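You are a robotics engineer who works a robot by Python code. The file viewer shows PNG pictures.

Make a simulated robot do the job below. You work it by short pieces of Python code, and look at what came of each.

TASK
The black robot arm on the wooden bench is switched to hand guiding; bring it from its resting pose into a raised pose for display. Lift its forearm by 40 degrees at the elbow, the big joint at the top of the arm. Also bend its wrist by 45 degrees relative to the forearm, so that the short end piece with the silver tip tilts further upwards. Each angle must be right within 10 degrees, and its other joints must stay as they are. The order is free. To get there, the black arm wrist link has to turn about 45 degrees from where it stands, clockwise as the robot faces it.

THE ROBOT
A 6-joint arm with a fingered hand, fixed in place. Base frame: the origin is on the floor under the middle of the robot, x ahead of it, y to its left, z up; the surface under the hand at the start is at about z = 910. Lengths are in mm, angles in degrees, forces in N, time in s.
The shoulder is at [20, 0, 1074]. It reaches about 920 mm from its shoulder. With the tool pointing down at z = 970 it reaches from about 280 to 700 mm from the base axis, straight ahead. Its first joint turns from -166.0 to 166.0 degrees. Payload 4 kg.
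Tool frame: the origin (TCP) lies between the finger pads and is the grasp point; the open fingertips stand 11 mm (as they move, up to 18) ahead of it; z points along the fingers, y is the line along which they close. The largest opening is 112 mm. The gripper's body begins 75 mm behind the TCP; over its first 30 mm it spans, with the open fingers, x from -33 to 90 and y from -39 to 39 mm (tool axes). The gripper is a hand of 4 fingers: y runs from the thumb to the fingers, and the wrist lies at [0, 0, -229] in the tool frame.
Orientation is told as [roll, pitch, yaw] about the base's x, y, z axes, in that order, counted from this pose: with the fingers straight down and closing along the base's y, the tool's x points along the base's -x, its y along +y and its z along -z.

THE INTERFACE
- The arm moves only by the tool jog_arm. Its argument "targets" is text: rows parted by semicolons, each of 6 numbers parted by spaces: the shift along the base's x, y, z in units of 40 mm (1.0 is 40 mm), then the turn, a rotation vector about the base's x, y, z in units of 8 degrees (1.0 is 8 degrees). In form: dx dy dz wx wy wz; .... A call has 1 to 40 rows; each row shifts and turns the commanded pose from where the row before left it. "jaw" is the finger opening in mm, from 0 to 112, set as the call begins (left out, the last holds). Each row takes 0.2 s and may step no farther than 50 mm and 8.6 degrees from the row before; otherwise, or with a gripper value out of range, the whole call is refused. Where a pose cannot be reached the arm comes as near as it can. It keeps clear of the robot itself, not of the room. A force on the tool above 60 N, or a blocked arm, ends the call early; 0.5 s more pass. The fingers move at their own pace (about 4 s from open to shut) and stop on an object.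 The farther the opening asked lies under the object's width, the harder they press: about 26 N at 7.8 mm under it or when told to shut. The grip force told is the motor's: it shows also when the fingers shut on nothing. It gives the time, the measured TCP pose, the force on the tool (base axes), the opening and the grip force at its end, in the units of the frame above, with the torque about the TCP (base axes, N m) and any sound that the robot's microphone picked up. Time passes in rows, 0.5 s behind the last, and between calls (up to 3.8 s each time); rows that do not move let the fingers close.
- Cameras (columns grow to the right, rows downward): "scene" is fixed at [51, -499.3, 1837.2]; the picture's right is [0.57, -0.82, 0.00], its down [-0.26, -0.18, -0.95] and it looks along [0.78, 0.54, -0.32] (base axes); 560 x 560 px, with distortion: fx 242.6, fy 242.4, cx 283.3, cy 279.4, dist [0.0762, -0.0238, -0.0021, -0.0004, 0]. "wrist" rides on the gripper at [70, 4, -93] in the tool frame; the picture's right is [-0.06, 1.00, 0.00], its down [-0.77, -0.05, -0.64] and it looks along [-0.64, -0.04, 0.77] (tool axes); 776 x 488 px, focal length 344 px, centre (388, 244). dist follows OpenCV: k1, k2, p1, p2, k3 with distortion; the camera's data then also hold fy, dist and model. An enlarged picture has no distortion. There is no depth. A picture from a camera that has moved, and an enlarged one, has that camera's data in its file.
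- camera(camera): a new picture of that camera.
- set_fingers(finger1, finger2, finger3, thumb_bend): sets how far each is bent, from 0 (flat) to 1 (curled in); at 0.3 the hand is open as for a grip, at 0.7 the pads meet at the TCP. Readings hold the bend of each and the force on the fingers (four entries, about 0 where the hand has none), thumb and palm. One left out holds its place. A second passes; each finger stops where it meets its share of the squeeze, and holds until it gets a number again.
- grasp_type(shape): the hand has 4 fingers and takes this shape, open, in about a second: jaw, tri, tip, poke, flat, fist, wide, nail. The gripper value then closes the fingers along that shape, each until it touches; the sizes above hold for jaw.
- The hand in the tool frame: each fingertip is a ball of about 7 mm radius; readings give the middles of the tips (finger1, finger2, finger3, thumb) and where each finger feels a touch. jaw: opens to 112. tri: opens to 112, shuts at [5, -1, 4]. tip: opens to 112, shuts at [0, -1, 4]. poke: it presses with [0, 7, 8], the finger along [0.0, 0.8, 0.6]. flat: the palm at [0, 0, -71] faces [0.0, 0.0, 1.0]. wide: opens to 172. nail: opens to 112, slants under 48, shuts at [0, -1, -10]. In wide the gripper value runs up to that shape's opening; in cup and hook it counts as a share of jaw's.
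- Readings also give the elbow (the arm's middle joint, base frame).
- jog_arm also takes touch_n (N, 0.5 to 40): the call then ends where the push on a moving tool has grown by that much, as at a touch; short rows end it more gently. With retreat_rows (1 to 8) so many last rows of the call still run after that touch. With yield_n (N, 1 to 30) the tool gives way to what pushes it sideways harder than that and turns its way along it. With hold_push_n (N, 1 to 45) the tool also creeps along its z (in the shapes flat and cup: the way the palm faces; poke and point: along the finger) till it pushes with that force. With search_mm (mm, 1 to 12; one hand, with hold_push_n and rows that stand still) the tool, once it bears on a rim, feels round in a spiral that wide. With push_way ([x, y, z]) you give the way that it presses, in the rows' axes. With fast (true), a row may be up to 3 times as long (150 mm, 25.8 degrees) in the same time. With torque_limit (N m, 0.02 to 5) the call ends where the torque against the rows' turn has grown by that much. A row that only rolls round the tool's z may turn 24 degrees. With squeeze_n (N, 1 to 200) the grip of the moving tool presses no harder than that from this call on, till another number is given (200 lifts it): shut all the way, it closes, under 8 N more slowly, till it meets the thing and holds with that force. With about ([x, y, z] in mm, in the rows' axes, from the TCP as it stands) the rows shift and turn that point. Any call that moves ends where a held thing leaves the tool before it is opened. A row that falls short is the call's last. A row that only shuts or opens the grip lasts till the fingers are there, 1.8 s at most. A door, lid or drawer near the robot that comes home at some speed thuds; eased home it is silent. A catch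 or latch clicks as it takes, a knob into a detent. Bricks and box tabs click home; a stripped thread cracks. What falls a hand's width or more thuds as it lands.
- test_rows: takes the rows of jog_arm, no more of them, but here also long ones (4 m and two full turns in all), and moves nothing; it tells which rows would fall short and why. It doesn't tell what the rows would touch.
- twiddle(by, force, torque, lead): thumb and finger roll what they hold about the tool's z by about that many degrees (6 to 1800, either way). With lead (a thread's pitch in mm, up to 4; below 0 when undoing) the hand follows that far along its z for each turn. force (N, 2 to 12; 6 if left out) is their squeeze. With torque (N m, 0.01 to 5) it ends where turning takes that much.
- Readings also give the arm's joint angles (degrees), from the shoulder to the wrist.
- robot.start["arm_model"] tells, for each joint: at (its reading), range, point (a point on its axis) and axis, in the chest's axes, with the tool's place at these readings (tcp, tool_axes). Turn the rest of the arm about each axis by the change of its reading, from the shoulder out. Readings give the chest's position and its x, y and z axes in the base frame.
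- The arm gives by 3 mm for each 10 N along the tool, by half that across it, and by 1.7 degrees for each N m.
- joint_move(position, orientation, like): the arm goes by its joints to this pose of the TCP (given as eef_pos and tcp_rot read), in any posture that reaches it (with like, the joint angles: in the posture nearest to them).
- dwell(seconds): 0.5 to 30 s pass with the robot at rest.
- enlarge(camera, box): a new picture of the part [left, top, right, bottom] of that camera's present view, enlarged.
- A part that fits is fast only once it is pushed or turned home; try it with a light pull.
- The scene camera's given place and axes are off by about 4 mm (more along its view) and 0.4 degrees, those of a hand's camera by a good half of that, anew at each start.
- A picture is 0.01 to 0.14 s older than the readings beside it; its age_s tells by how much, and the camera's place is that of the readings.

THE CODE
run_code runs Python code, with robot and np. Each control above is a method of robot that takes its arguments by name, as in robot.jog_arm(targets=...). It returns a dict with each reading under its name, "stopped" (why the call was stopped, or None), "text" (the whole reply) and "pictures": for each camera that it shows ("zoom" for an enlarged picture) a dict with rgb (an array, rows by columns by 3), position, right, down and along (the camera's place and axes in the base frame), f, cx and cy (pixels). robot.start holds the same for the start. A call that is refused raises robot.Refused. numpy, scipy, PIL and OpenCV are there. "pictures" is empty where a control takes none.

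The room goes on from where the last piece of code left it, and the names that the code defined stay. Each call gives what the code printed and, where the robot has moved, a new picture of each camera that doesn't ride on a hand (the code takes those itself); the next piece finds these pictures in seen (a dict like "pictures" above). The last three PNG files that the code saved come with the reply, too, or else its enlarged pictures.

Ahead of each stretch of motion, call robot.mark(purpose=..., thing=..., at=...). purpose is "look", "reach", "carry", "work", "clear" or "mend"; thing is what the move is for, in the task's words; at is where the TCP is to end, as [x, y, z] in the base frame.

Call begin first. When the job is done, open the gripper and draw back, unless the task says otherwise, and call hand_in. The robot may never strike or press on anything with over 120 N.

Request:
begin()

```text
The code runs in /workdir/runs/start0.
time_s: 0.0
eef_pos: [290.6, 18.5, 1289.9]
tcp_rot: [0.0, 0.0, 0.0]
contact_force: [0.2, 0.0, -0.3]
ft_torque: [0.0, 0.01, 0.01]
opening: 111.9
gripper_force: 0.1
shape: jaw
bend: [0.3, 0.3, 0.3, 0.3]
finger forces: [0.0, 0.1, 0.1, 0.1, 0.0, 0.0]
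fingertips: [[18.5, 62.2, 5.3], [0.5, 62.2, 5.2], [-19.3, 61.8, 4.5], [0.2, -63.7, 2.9]]
joint angles: [-3.8, -9.3, 0.0, 95.8, -0.2, 93.5, -86.0]
elbow: [-6.3, -1.9, 1463.2]
chest position: [-0.8, 0.6, 1074.1]
chest axes: [[1.0, 0.0, 0.0], [0.0, 1.0, 0.0], [0.0, 0.0, 1.0]]
at 0 s; pictures: scene
```

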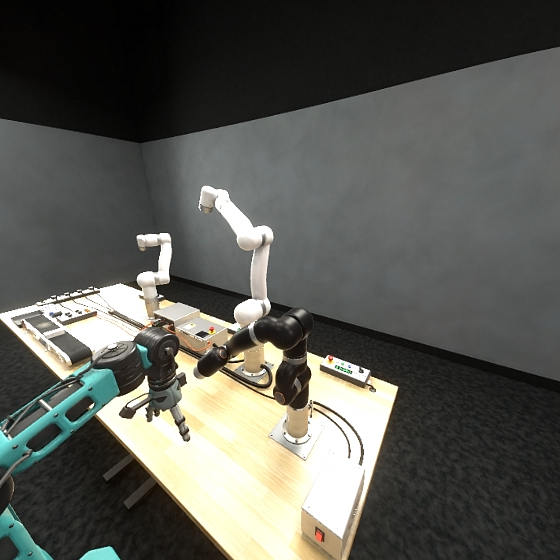

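```python
from PIL import Image
import json
print(robot.start.keys())
print(robot.start['arm_model'])
r=robot.enlarge(camera='scene',box=[180,290,340,450])
z1=r['pictures']['zoom']; Image.fromarray(z1['rgb']).save('z1.png')
print({k:v for k,v in z1.items() if k!='rgb'}, z1['rgb'].shape)
r=robot.camera(camera='wrist')
w0=r['pictures']['wrist']; Image.fromarray(w0['rgb']).save('w0.png')
print({k:v for k,v in w0.items() if k!='rgb'})
r=robot.enlarge(camera='scene',box=[185,300,280,395])
z2=r['pictures']['zoom']; Image.fromarray(z2['rgb']).save('z2.png')
```

```text
dict_keys(['stopped', 'text', 'time_s', 'eef_pos', 'tcp_rot', 'contact_force', 'ft_torque', 'opening', 'gripper_force', 'shape', 'bend', 'finger forces', 'fingertips', 'joint angles', 'elbow', 'chest position', 'chest axes', 'pictures', 'arm_model'])
{'at': [-3.79, -9.3, 0.0, 95.76, -0.24, 93.54, -85.96], 'range': [[-164.0, 164.0], [-84.0, 118.0], [0.0, 0.0], [2.0, 147.0], [-84.0, 84.0], [-115.0, 115.0], [-172.0, 172.0]], 'point': [[20.0, 0.0, -164.7], [20.0, 0.0, 0.0], [1.2, -1.2, 115.0], [-6.0, -1.7, 389.4], [214.7, 12.9, 440.4], [292.0, 18.4, 445.2], [292.0, 18.3, 375.2]], 'axis': [[0.0, 0.0, -1.0], [-0.0662, 0.9978, 0.0], [0.0, 0.0, 0.0], [-0.0662, 0.9978, 0.0], [0.0618, 0.0041, -0.9981], [-0.0704, 0.9975, -0.0003], [0.0001, -0.0003, -1.0]], 'slides': [False, False, False, False, False, False, False], 'tcp': [292.0, 18.3, 216.5], 'tool_axes': [[-1.0, 0.0, -0.0001], [0.0, 1.0, -0.0003], [0.0001, -0.0003, -1.0]]}
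{'position': array([  51. , -499.3, 1837.2]), 'right': array([ 0.5651, -0.825 ,  0.    ]), 'down': array([-0.2602, -0.1782, -0.949 ]), 'along': array([ 0.7829,  0.5362, -0.3154]), 'f': 857.7, 'cx': 360.2, 'cy': -32.7, 'age_s': 0.097} (560, 560, 3)
{'position': array([ 221.7,   22.9, 1383.5]), 'right': array([0.0637, 0.998 , 0.0018]), 'down': array([ 0.7642, -0.0499,  0.643 ]), 'along': array([ 0.6417, -0.0397, -0.7659]), 'f': 344.2, 'cx': 388.0, 'cy': 244.0, 'age_s': 0.044}
at 0 s; pictures: z1.png, w0.png, z2.png
```

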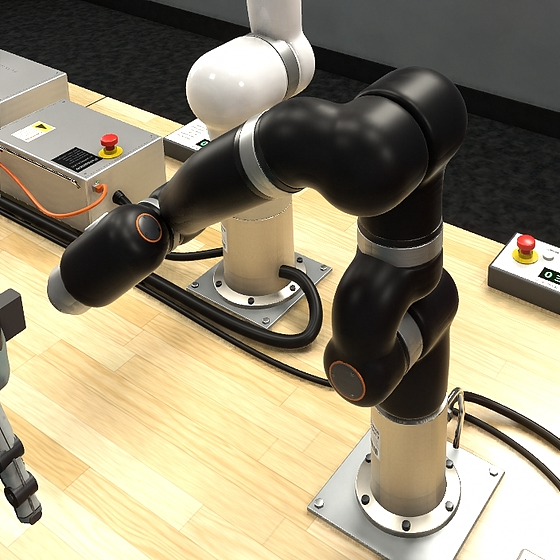

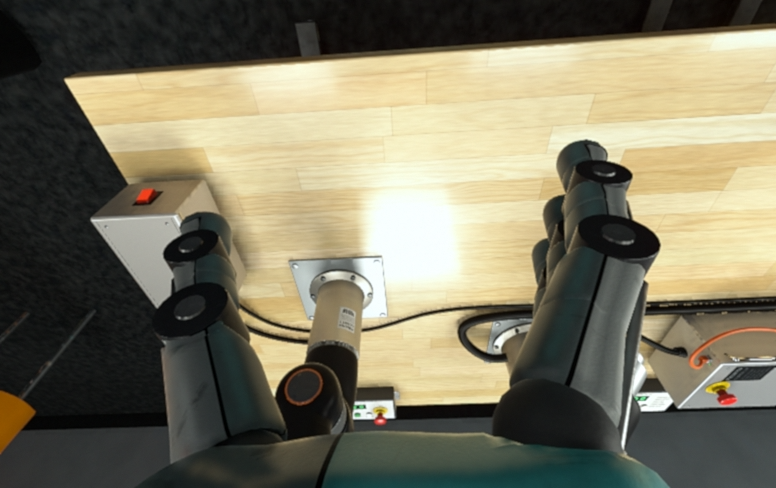

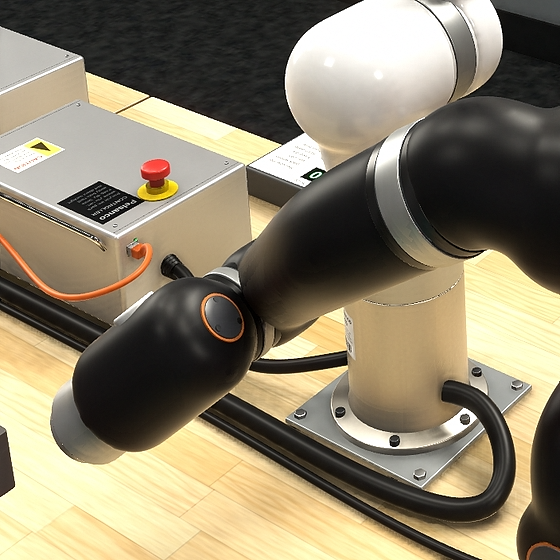

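```python
import cv2
sc=robot.start['pictures']['scene']
print({k:v for k,v in sc.items() if k!='rgb'})
def ray(p,u,v):
    if 'dist' in p and p['dist'] is not None:
        K=np.array([[p['f'],0,p['cx']],[0,p.get('fy',p['f']),p['cy']],[0,0,1]])
        x,y=cv2.undistortPoints(np.array([[[u,v]]],float),K,np.array(p['dist'],float))[0,0]
    else:
        x=(u-p['cx'])/p['f']; y=(v-p['cy'])/p['f']
    d=np.array(p['along'])+x*np.array(p['right'])+y*np.array(p['down'])
    return np.array(p['position'],float), d/np.linalg.norm(d)
def proj(p,P):
    P=np.atleast_2d(np.array(P,float))-np.array(p['position'])
    c=np.stack([P@np.array(p['right']),P@np.array(p['down']),P@np.array(p['along'])],1)
    if 'dist' in p and p['dist'] is not None:
        K=np.array([[p['f'],0,p['cx']],[0,p.get('fy',p['f']),p['cy']],[0,0,1]])
        return cv2.projectPoints(c,np.zeros(3),np.zeros(3),K,np.array(p['dist'],float))[0][:,0]
    return np.stack([p['cx']+p['f']*c[:,0]/c[:,2],p['cy']+p['f']*c[:,1]/c[:,2]],1)
def onz(p,u,v,z):
    o,d=ray(p,u,v); return o+d*(z-o[2])/d[2]
def tri(*obs):
    A=np.zeros((3,3));b=np.zeros(3);rs=[]
    for p,u,v in obs:
        o,d=ray(p,u,v);M=np.eye(3)-np.outer(d,d);A+=M;b+=M@o;rs.append((o,M))
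    X=np.linalg.solve(A,b)
    return X,[float(np.linalg.norm(M@(X-o))) for o,M in rs]
np.set_printoptions(precision=1,suppress=True)
print(tri((z1,347,380),(w0,303,386)))
print(tri((z1,307,505),(w0,382,256)))
print(tri((z1,505,467),(w0,306,319)))
print(tri((z1,527,241),(w0,380,420)))
for uv in [(290,260),(382,256),(386,316),(306,319),(65,79),(776,30)]:
    print(onz(w0,*uv,910))
r=robot.enlarge(camera='scene',box=[240,295,335,390])
z3=r['pictures']['zoom']; Image.fromarray(z3['rgb']).save('z3.png')
r=robot.enlarge(camera='scene',box=[250,370,345,465])
z4=r['pictures']['zoom']; Image.fromarray(z4['rgb']).save('z4.png')
r=robot.enlarge(camera='wrist',box=[240,240,440,440])
z5=r['pictures']['zoom']; Image.fromarray(z5['rgb']).save('z5.png')
```

```text
{'position': array([  51. , -499.3, 1837.2]), 'right': array([ 0.5651, -0.825 ,  0.    ]), 'down': array([-0.2602, -0.1782, -0.949 ]), 'along': array([ 0.7829,  0.5362, -0.3154]), 'f': 242.6, 'cx': 283.3, 'cy': 279.4, 'fy': 242.4, 'dist': array([ 0.0762, -0.0238, -0.0021, -0.0004,  0.    ]), 'model': 'radial', 'age_s': 0.097}
(array([ 606.3, -103. , 1177.9]), [0.892133446747177, 0.8921334467471882])
(array([646.9, -14.6, 909.7]), [0.062442812492235496, 0.062442812492262446])
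(array([ 815.9, -191.1,  918.4]), [3.411956882873847, 3.4119568828739273])
(array([1171.4,  -58.3,  981.3]), [0.5032755234238122, 0.5032755234234746])
[ 645.4 -186.8  910. ]
[646.6 -14.6 910. ]
[822.5 -19.  910. ]
[ 821.3 -195.1  910. ]
[ 316.6 -396.2  910. ]
[318.7 477.1 910. ]
at 0 s; pictures: z3.png, z4.png, z5.png
```

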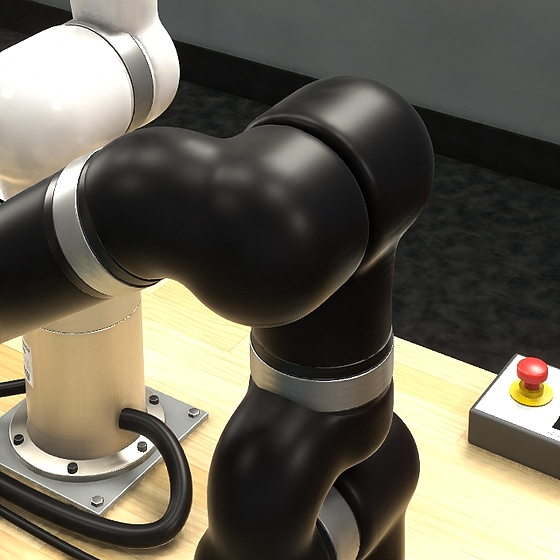

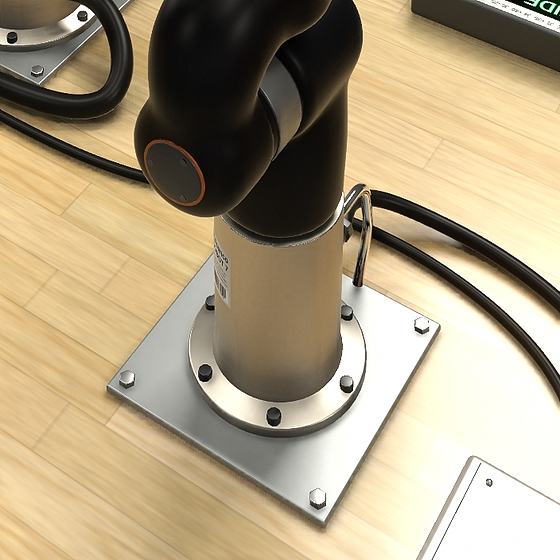

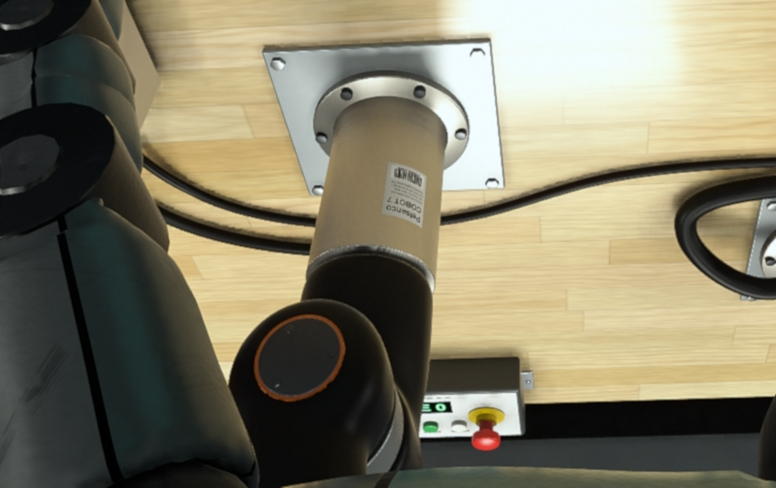

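```python
def onx(p,u,v,x):
    o,d=ray(p,u,v); return o+d*(x-o[0])/d[0]
for n,uv in dict(a=(127,377),b=(318,496),c=(422,323)).items(): print(n,onz(z4,*uv,922))
for n,uv in dict(a=(477,53),b=(277,64),c=(318,190),d=(492,183)).items(): print(n,onz(z5,*uv,922))
print(tri((z4,127,377),(z5,477,53)),tri((z4,318,496),(z5,277,64)),tri((z4,422,323),(z5,318,190)))
print(tri((z4,174,172),(z5,300,357)))
for x in (650,675,700,733):
    print(x,'ring upper',onx(z3,321,365,x),'elbow gap',onx(z3,310,200,x),'ring fore',onx(z3,105,222,x),'wcap',onx(z2,222,316,x),'tip',onx(z2,85,430,x))
r=robot.enlarge(camera='scene',box=[188,335,243,390])
z6=r['pictures']['zoom']; 
def gam(a,g=0.5): return (255*(a/255.)**g).astype(np.uint8)
Image.fromarray(gam(z6['rgb'],0.6)).resize((1000,1000),Image.LANCZOS).save('z6.png')
Image.fromarray(gam(z1['rgb'],0.6)).resize((1120,1120),Image.LANCZOS).save('z1g.png')
r=robot.enlarge(camera='scene',box=[310,340,380,410])
Image.fromarray(r['pictures']['zoom']['rgb']).save('z7.png')
```

```text
a [649.9 -30.4 922. ]
b [ 651.8 -182.3  922. ]
c [ 805.3 -181.   922. ]
a [649.2 -24.7 922. ]
b [ 650.6 -177.   922. ]
c [ 803.  -177.4  922. ]
d [803.4 -24.9 922. ]
(array([656. , -25.8, 913.7]), [0.6502461881862481, 0.6502461881861272]) (array([ 656.5, -179.9,  915.3]), [0.24792313133659288, 0.24792313133684116]) (array([ 809. , -179.4,  917.4]), [0.11764681419829387, 0.11764681419836895])
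(array([ 606.8, -102.4, 1177.3]), [1.5442965587591566, 1.5442965587593211])
650 ring upper [ 650.  -134.9 1328.9] elbow gap [ 650.  -125.9 1433.2] ring fore [ 650.    24.9 1368.8] wcap [ 650.   228.1 1198. ] tip [ 650.   416.  1010.4]
675 ring upper [ 675.  -119.7 1307.7] elbow gap [ 675.  -110.4 1416.4] ring fore [ 675.    46.8 1349.3] wcap [ 675.   258.5 1171.3] tip [675.  454.2 975.8]
700 ring upper [ 700.  -104.5 1286.5] elbow gap [ 700.   -94.8 1399.5] ring fore [ 700.    68.7 1329.7] wcap [ 700.   288.8 1144.6] tip [700.  492.4 941.3]
733 ring upper [ 733.   -84.4 1258.5] elbow gap [ 733.   -74.2 1377.2] ring fore [ 733.    97.6 1303.9] wcap [ 733.   328.9 1109.4] tip [733.  542.8 895.8]
at 0 s; pictures: z6.png, z1g.png, z7.png
```

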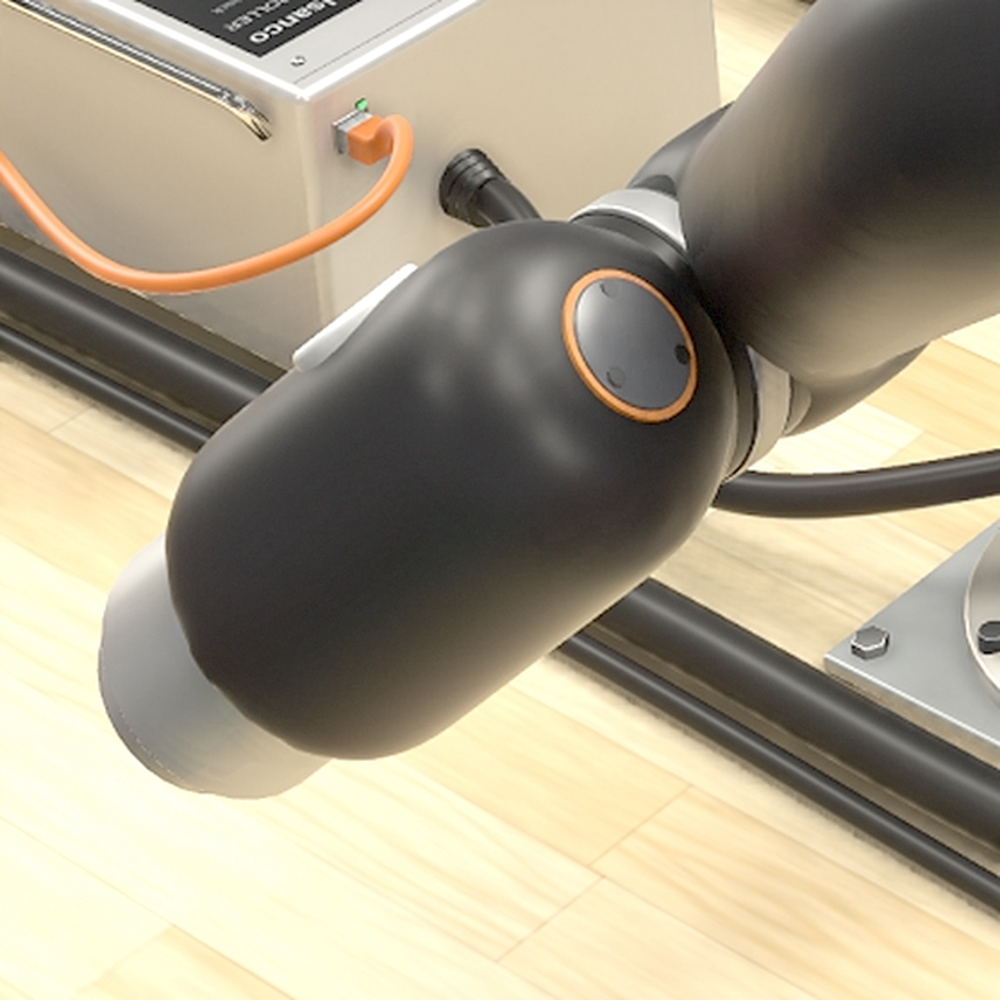

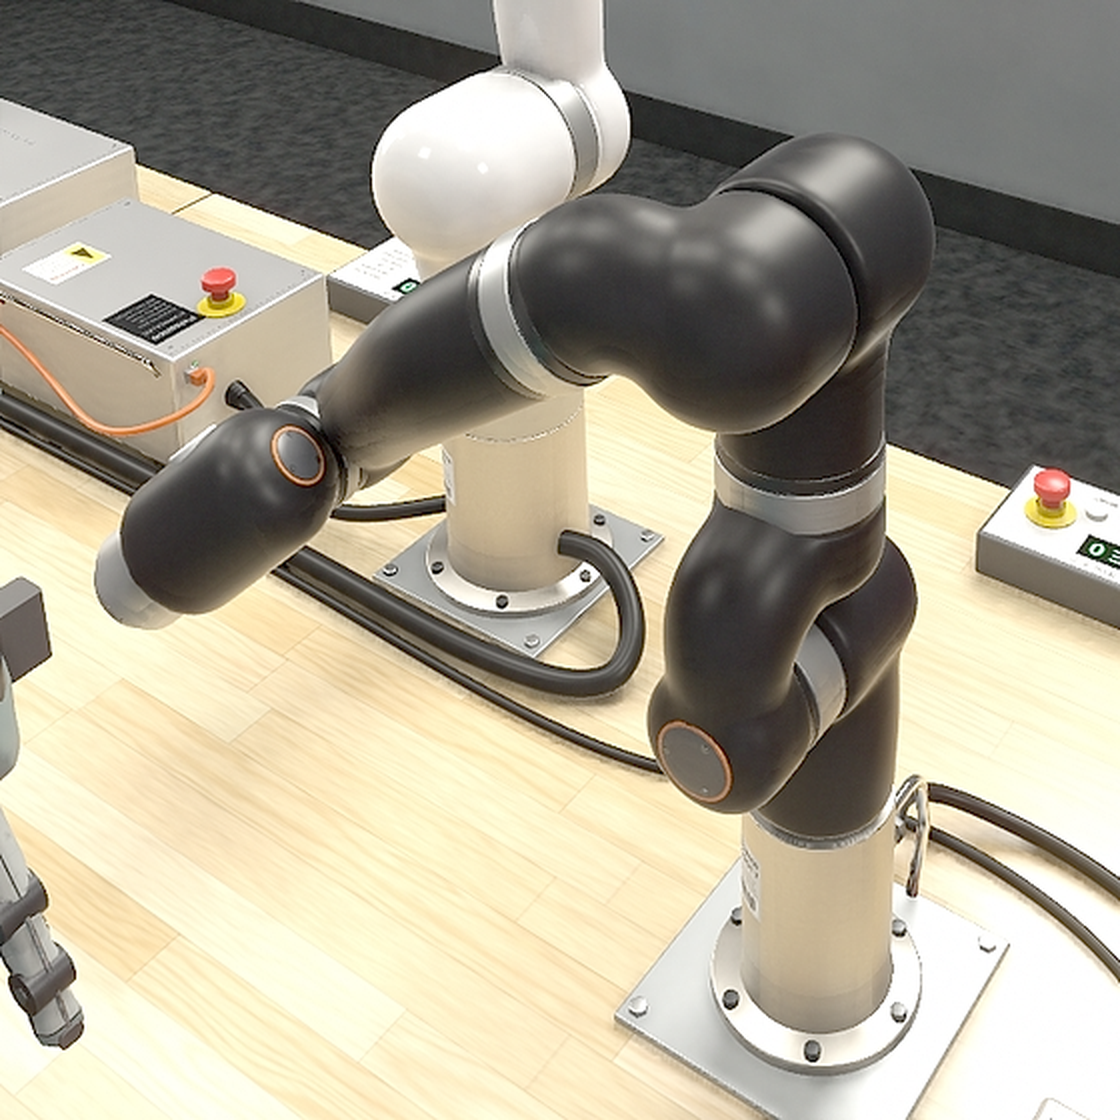

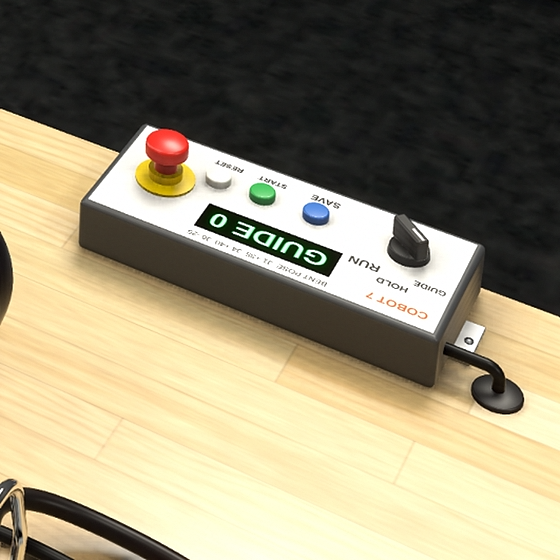

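```python
r=robot.enlarge(camera='wrist',box=[460,280,776,488])
z8=r['pictures']['zoom']; Image.fromarray(gam(z8['rgb'],0.6)).save('z8.png')
r=robot.enlarge(camera='scene',box=[90,320,230,460])
z9=r['pictures']['zoom']; Image.fromarray(gam(z9['rgb'],0.7)).resize((900,900),Image.LANCZOS).save('z9.png')
from scipy.spatial.transform import Rotation as Rot
from scipy.optimize import least_squares
am=robot.start['arm_model']; chest=np.array(robot.start['chest position'])
R0=np.array([[-1,0,0],[0,1,0],[0,0,-1.]])
def fk(q,pts=False):
    R=np.eye(3);t=np.zeros(3);P=[]
    for i in range(7):
        a=np.array(am['axis'][i]);p=np.array(am['point'][i])
        P.append(R@p+t+chest)
        if np.linalg.norm(a)<.5: continue
        Ri=Rot.from_rotvec(a/np.linalg.norm(a)*np.radians(q[i]-am['at'][i])).as_matrix()
        t=R@(p-Ri@p)+t;R=R@Ri
    X=R@np.array(am['tcp'])+t+chest
    return (X,R,P) if pts else (X,R)
lo=np.array([r_[0] for r_ in am['range']]);hi=np.array([r_[1] for r_ in am['range']]);idx=[0,1,3,4,5,6]
def ik(X,R,q0=None):
    q0=np.array(am['at'] if q0 is None else q0,float)
    def f(v):
        q=np.zeros(7);q[idx]=v;x,r=fk(q)
        return np.r_[x-X,300*Rot.from_matrix(r@R.T).as_rotvec()]
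    s=least_squares(f,np.clip(q0[idx],lo[idx]+.01,hi[idx]-.01),bounds=(lo[idx],hi[idx]))
    q=np.zeros(7);q[idx]=s.x
    return q,np.linalg.norm(s.fun)
def E(r,p,y): return Rot.from_euler('xyz',[r,p,y],degrees=True).as_matrix()
for X,R in [([380,110,1280],E(0,-55,0)),([500,240,1190],E(-35,0,0)@E(0,-90,0)@E(0,0,90)),([500,240,1190],E(-35,0,0)@E(0,-90,0)@E(0,0,-90)),([620,240,1190],E(-35,0,0)@E(0,-90,0)@E(0,0,-90)),([620,300,1520],E(50,0,0)@E(0,-90,0)@E(0,0,-90))]:
    print(X,ik(np.array(X),R))
for x in (500,550,600,650): print(onx(z2,222,316,x),onx(z2,85,430,x))
```

```text
[380, 110, 1280] (array([-46.4, -17.8,   0. , 124.2,  40.1,  23. , -77.2]), np.float64(1.3740487085707422e-13))
[500, 240, 1190] (array([ -56. ,   27.6,    0. ,  130.2,   75.7,  -31.2, -151.2]), np.float64(3.6109617091146833e-13))
[500, 240, 1190] (array([-56. ,  27.6,   0. , 130.2,  75.7, -31.1,  28.8]), np.float64(2.111401217937019e-13))
[620, 240, 1190] (array([-41. ,  33.1,   0. , 109. ,  54.8, -36.5,   5.1]), np.float64(4.909136790711224e-13))
[620, 300, 1520] (array([-45.7,  30. ,   0. ,  40.4,  47.4,  13.6,  35.7]), np.float64(3.399661730287139e-13))
[ 500.    45.9 1358.1] [ 500.   186.8 1217.4]
[ 550.   106.7 1304.7] [ 550.   263.2 1148.4]
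[ 600.   167.4 1251.4] [ 600.   339.6 1079.4]
[ 650.   228.1 1198. ] [ 650.   416.  1010.4]
at 0 s; pictures: z8.png, z9.png
```

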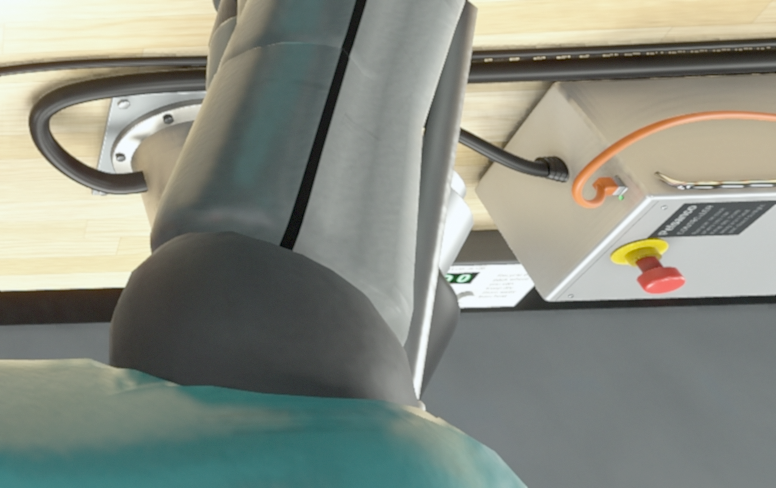

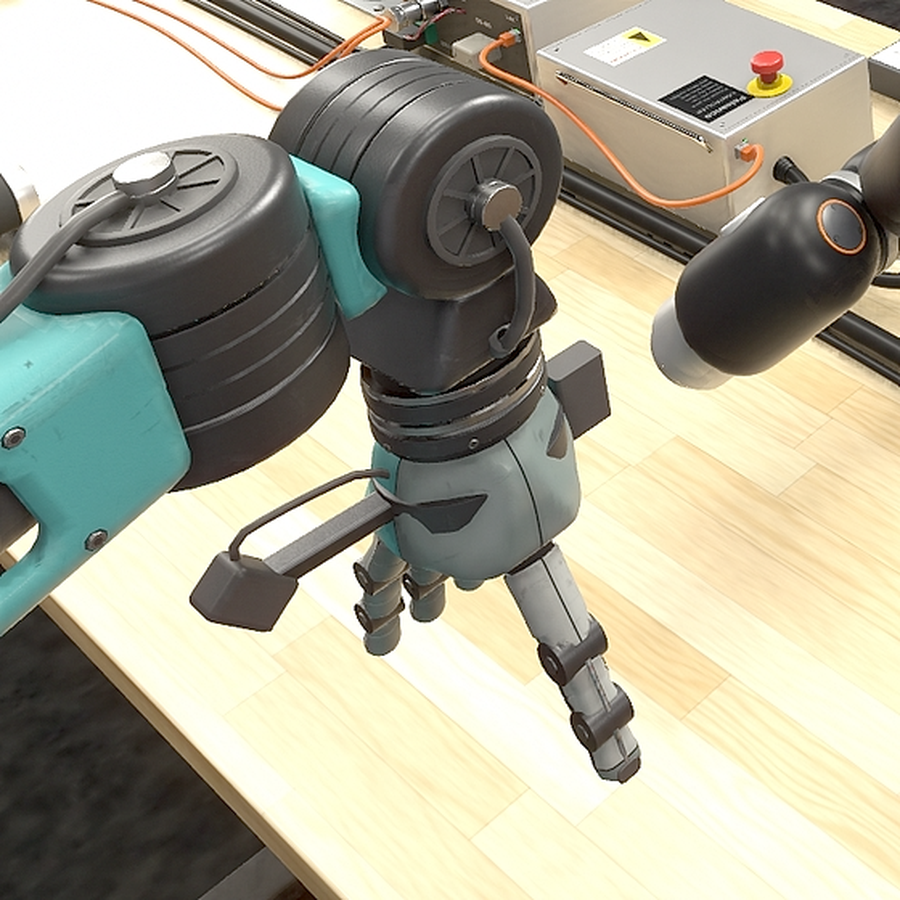

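```python
Rg=E(55,0,0)@E(0,-90,0)
def cam_at(X,R):
    T=R@R0
    return dict(position=np.array(X)+T@np.array([70,4,-93.]),right=T@np.array([-.06,1,0]),down=T@np.array([-.77,-.05,-.64]),along=T@np.array([-.64,-.04,.77]),f=344,cx=388,cy=244)
rv=Rot.from_matrix(Rg).as_rotvec(); print(np.degrees(rv))
pts=[onx(z2,222,316,550),onx(z2,85,430,550),onx(z2,222,316,620),onx(z2,85,430,620),[690,-103,1410],[606,-103,1178]]
for s in (.4,.5,.6,.7,.85,1):
    X=np.array([290,18,1290])+s*np.array([90,190,-60]);R=Rot.from_rotvec(rv*s).as_matrix()
    print(s,X,proj(cam_at(X,R),pts).round().tolist(),ik(X,R))
```

```text
[ 42.9 -82.4 -42.9]
0.4 [ 326.   94. 1266.] [[476.0, 328.0], [547.0, 116.0], [514.0, 236.0], [576.0, 50.0], [362.0, 476.0], [274.0, 302.0]] (array([-14. , -23.5,   0. , 119.9,  -4. ,  46.6, -54.4]), np.float64(6.452612370978507e-14))
0.5 [ 335.  113. 1260.] [[462.0, 302.0], [521.0, 71.0], [496.0, 200.0], [551.0, -16.0], [371.0, 437.0], [264.0, 291.0]] (array([-27.2, -25.2,   0. , 126.6,   9.5,  32.6, -48.6]), np.float64(2.9165878409146036e-13))
0.6 [ 344.  132. 1254.] [[449.0, 280.0], [492.0, 28.0], [476.0, 168.0], [520.0, -88.0], [378.0, 403.0], [253.0, 283.0]] (array([-43.1, -24.5,   0. , 133.1,  25.2,  18.2, -39. ]), np.float64(8.26676709156529e-14))
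0.7 [ 353.  151. 1248.] [[435.0, 263.0], [456.0, -12.0], [454.0, 140.0], [480.0, -169.0], [381.0, 372.0], [244.0, 277.0]] (array([-57.8, -20.3,   0. , 139.2,  41.5,   4.9, -24.8]), np.float64(1.8381788292185423e-13))
0.85 [ 366.5  179.5 1239. ] [[416.0, 242.0], [392.0, -61.0], [418.0, 105.0], [391.0, -316.0], [384.0, 328.0], [233.0, 273.0]] (array([-71.8,  -6.1,   0. , 146.7,  64.7,  -9.7,   4.9]), np.float64(4.2547008259031936e-13))
1 [ 380  208 1230] [[399.0, 226.0], [315.0, -88.0], [379.0, 80.0], [238.0, -514.0], [383.0, 287.0], [227.0, 271.0]] (array([-75.2,  13.3,   0. , 147. ,  84. , -13.3,  34.5]), np.float64(8.007812459567091))
at 0 s; pictures: none, as the robot has not moved
```

```python
cmdX=np.array(robot.start['eef_pos'],float); cmdR=np.eye(3)
def rows_from(poses,X0,R0_):
    rows=[]
    for X,R in poses:
        d=(np.array(X)-X0)/40; w=np.degrees(Rot.from_matrix(R@R0_.T).as_rotvec())/8
        rows.append(' '.join('%.4f'%v for v in np.r_[d,w])); X0=np.array(X,float);R0_=R
    return '; '.join(rows)
def line(X0,Ra,X,R,n=None,step=35,ang=7.5):
    X=np.array(X,float); rv=Rot.from_matrix(R@Ra.T).as_rotvec()
    if n is None: n=int(max(1,np.ceil(max(np.linalg.norm(X-X0)/step,np.degrees(np.linalg.norm(rv))/ang))))
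    return [(X0+(X-X0)*k/n,Rot.from_rotvec(rv*k/n).as_matrix()@Ra) for k in range(1,n+1)]
def run(poses,**kw):
    global cmdX,cmdR,last
    last=robot.jog_arm(targets=rows_from(poses,cmdX,cmdR),**kw)
    if last['stopped']:
        cmdX=np.array(last['eef_pos'],float);cmdR=E(*last['tcp_rot'])
    else: cmdX,cmdR=np.array(poses[-1][0],float),poses[-1][1]
    print(last['text']); return last
X1=[350,115,1260];R1=Rot.from_rotvec(rv*.5).as_matrix()
robot.mark(purpose='reach',thing='black arm end piece with the silver tip',at=X1)
run(line(cmdX,cmdR,X1,R1))
w1=robot.camera(camera='wrist')['pictures']['wrist']
Image.fromarray(gam(w1['rgb'],.7)).resize((1552,976),Image.LANCZOS).save('w1.png')
```

```text
time_s: 0.6
eef_pos: [293.8, 22.5, 1290.3]
tcp_rot: [0.7, -1.3, -0.9]
contact_force: [-0.3, -0.4, -0.1]
ft_torque: [-0.02, 0.02, -0.01]
opening: 111.9
gripper_force: 0.0
shape: jaw
bend: [0.3, 0.3, 0.3, 0.3]
finger forces: [0.1, 0.1, 0.1, 0.1, 0.0, 0.0]
fingertips: [[18.5, 62.2, 5.3], [0.5, 62.2, 5.2], [-19.3, 61.8, 4.5], [0.2, -63.7, 2.9]]
joint angles: [-8.1, -9.6, 0.0, 96.0, 13.9, 92.2, -94.9]
elbow: [-8.0, -3.2, 1464.5]
out of reach, approached as far as the arm can: row 1 (row 1: the arm can't take that pose from this posture; short by 13.0 mm and 5.0 degrees)
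joints allow a turn about the tool's z of: [280.0, -80.0]
chest position: [-0.8, 0.6, 1074.1]
chest axes: [[1.0, 0.0, 0.0], [0.0, 1.0, 0.0], [0.0, 0.0, 1.0]]
at 1 s; pictures: scene, w1.png
```

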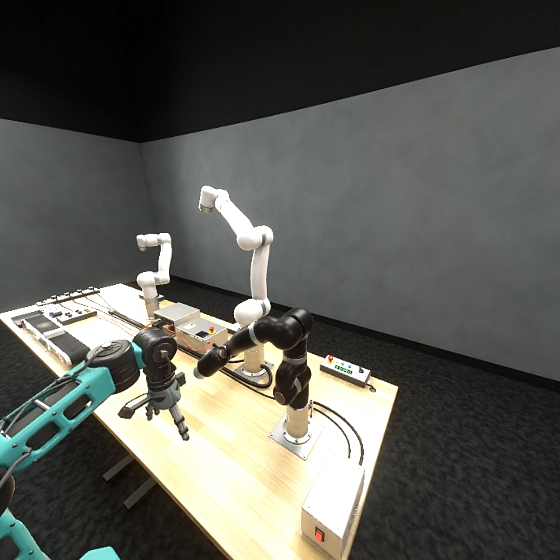

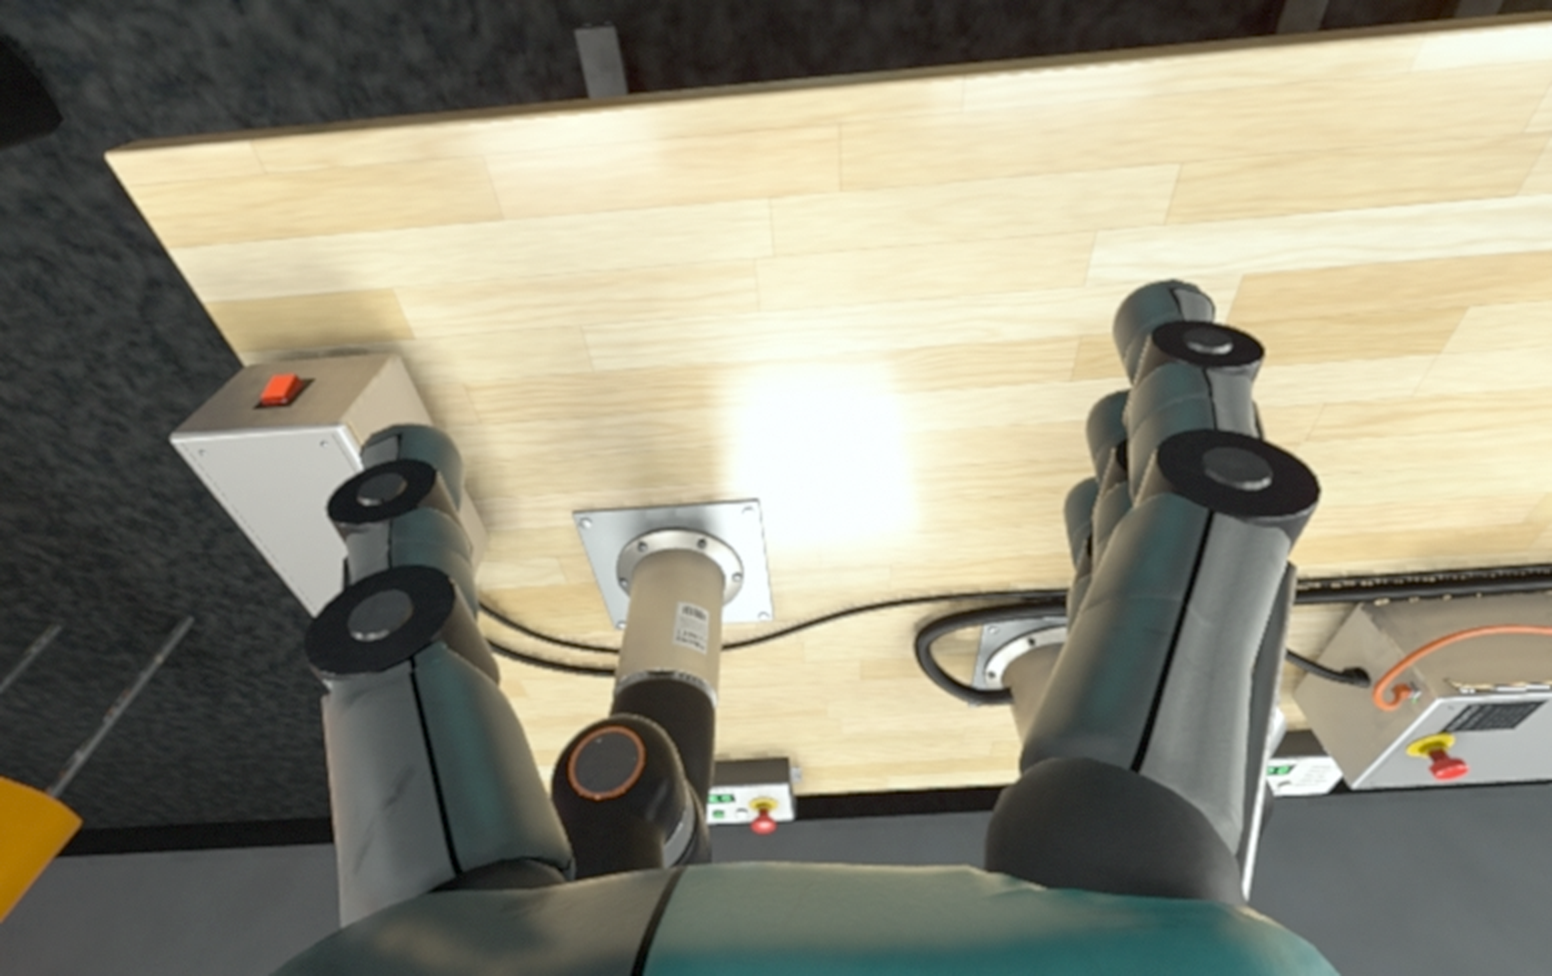

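```python
print(last['stopped'])
qa=np.array(last['joint angles']); qb,e=ik(np.array(X1),R1,[-27,-25,0,126,9,32,-48]); print(qb,e)
mx=0
for s in np.linspace(0,1,6):
    x=fk(qa+(qb-qa)*s)[0]; print(x); mx=max(mx,x[0])
if mx<400:
    last=robot.joint_move(position=X1,orientation=Rot.from_matrix(R1).as_euler('xyz',degrees=True).tolist(),like=qb.tolist())
    print(last['text']); cmdX=np.array(X1,float);cmdR=R1
    w1=robot.camera(camera='wrist')['pictures']['wrist']
    Image.fromarray(gam(w1['rgb'],.7)).resize((1552,976),Image.LANCZOS).save('w1.png')
```

```text
None
[-24.7 -22.9   0.  125.2   7.3  31.6 -49. ] 5.175526560497531e-13
[ 292.9   22.9 1290.7]
[ 311.8   33.8 1276. ]
[ 328.4   49.1 1265.9]
[ 341.1   68.3 1260.1]
[ 348.6   90.7 1258.2]
[ 350.  115. 1260.]
time_s: 2.6
eef_pos: [349.6, 115.5, 1259.8]
tcp_rot: [33.1, -34.3, -33.2]
contact_force: [0.3, -0.7, 0.8]
ft_torque: [-0.01, 0.02, -0.02]
opening: 111.9
gripper_force: 0.1
shape: jaw
bend: [0.3, 0.3, 0.3, 0.3]
finger forces: [0.0, 0.0, 0.0, 0.0, 0.1, 0.0]
fingertips: [[18.5, 62.2, 5.3], [0.5, 62.2, 5.2], [-19.3, 61.8, 4.5], [0.2, -63.7, 2.9]]
joint angles: [-25.8, -23.0, 0.0, 125.3, 8.4, 31.5, -48.8]
elbow: [-85.6, -49.9, 1448.6]
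chest position: [-0.8, 0.6, 1074.1]
chest axes: [[1.0, 0.0, 0.0], [0.0, 1.0, 0.0], [0.0, 0.0, 1.0]]
at 3 s; pictures: scene, w1.png
```

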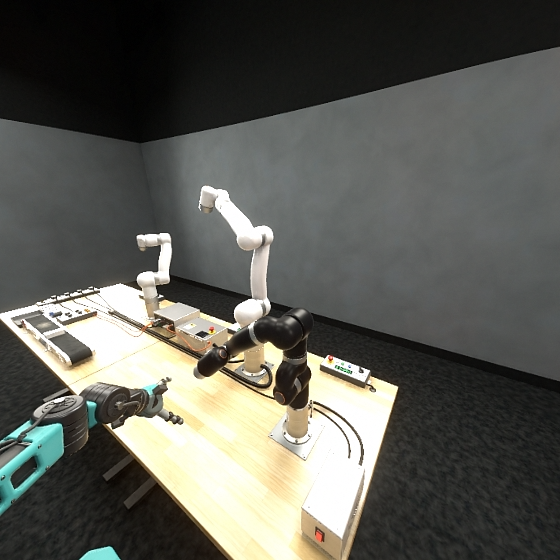

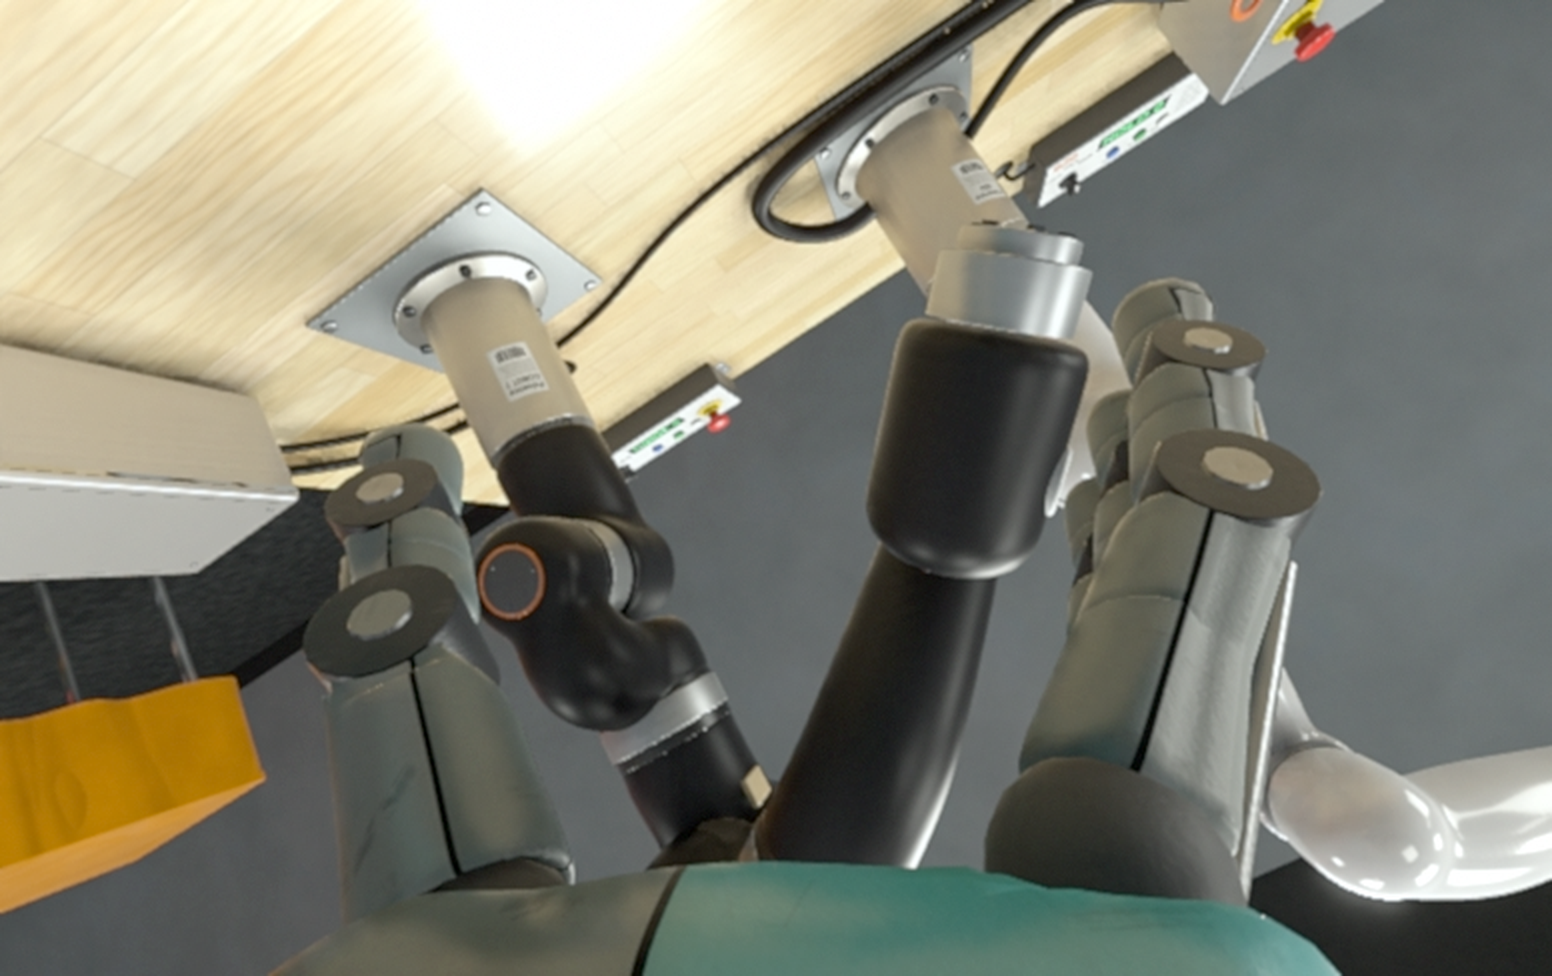

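```python
za=robot.enlarge(camera='wrist',box=[340,100,660,301])['pictures']['zoom']
zb=robot.enlarge(camera='wrist',box=[220,240,540,441])['pictures']['zoom']
def sv(p,n,g=.6,k=2):
    im=Image.fromarray(gam(p['rgb'],g)); im.resize((im.width*k,im.height*k),Image.LANCZOS).save(n)
sv(za,'za.png');sv(zb,'zb.png');sv(z2,'z2g.png')
print(tri((w1,1015/2,262/2),(z2,92,420)))
print(tri((w1,945/2,565/2),(z2,222,316)))
print(tri((w1,511/2,582/2),(z4,174,172),(z5,300,357)))
```

```text
(array([ 520.2,  209.9, 1203.5]), [2.2728777833713774, 2.272877783371196])
(array([ 562.3,  123.2, 1293.4]), [2.451217030430262, 2.451217030430319])
(array([ 606.1, -102.5, 1178.3]), [0.7316133555834433, 1.8127822624545213, 1.4607615680899755])
at 3 s; pictures: za.png, zb.png, z2g.png
```

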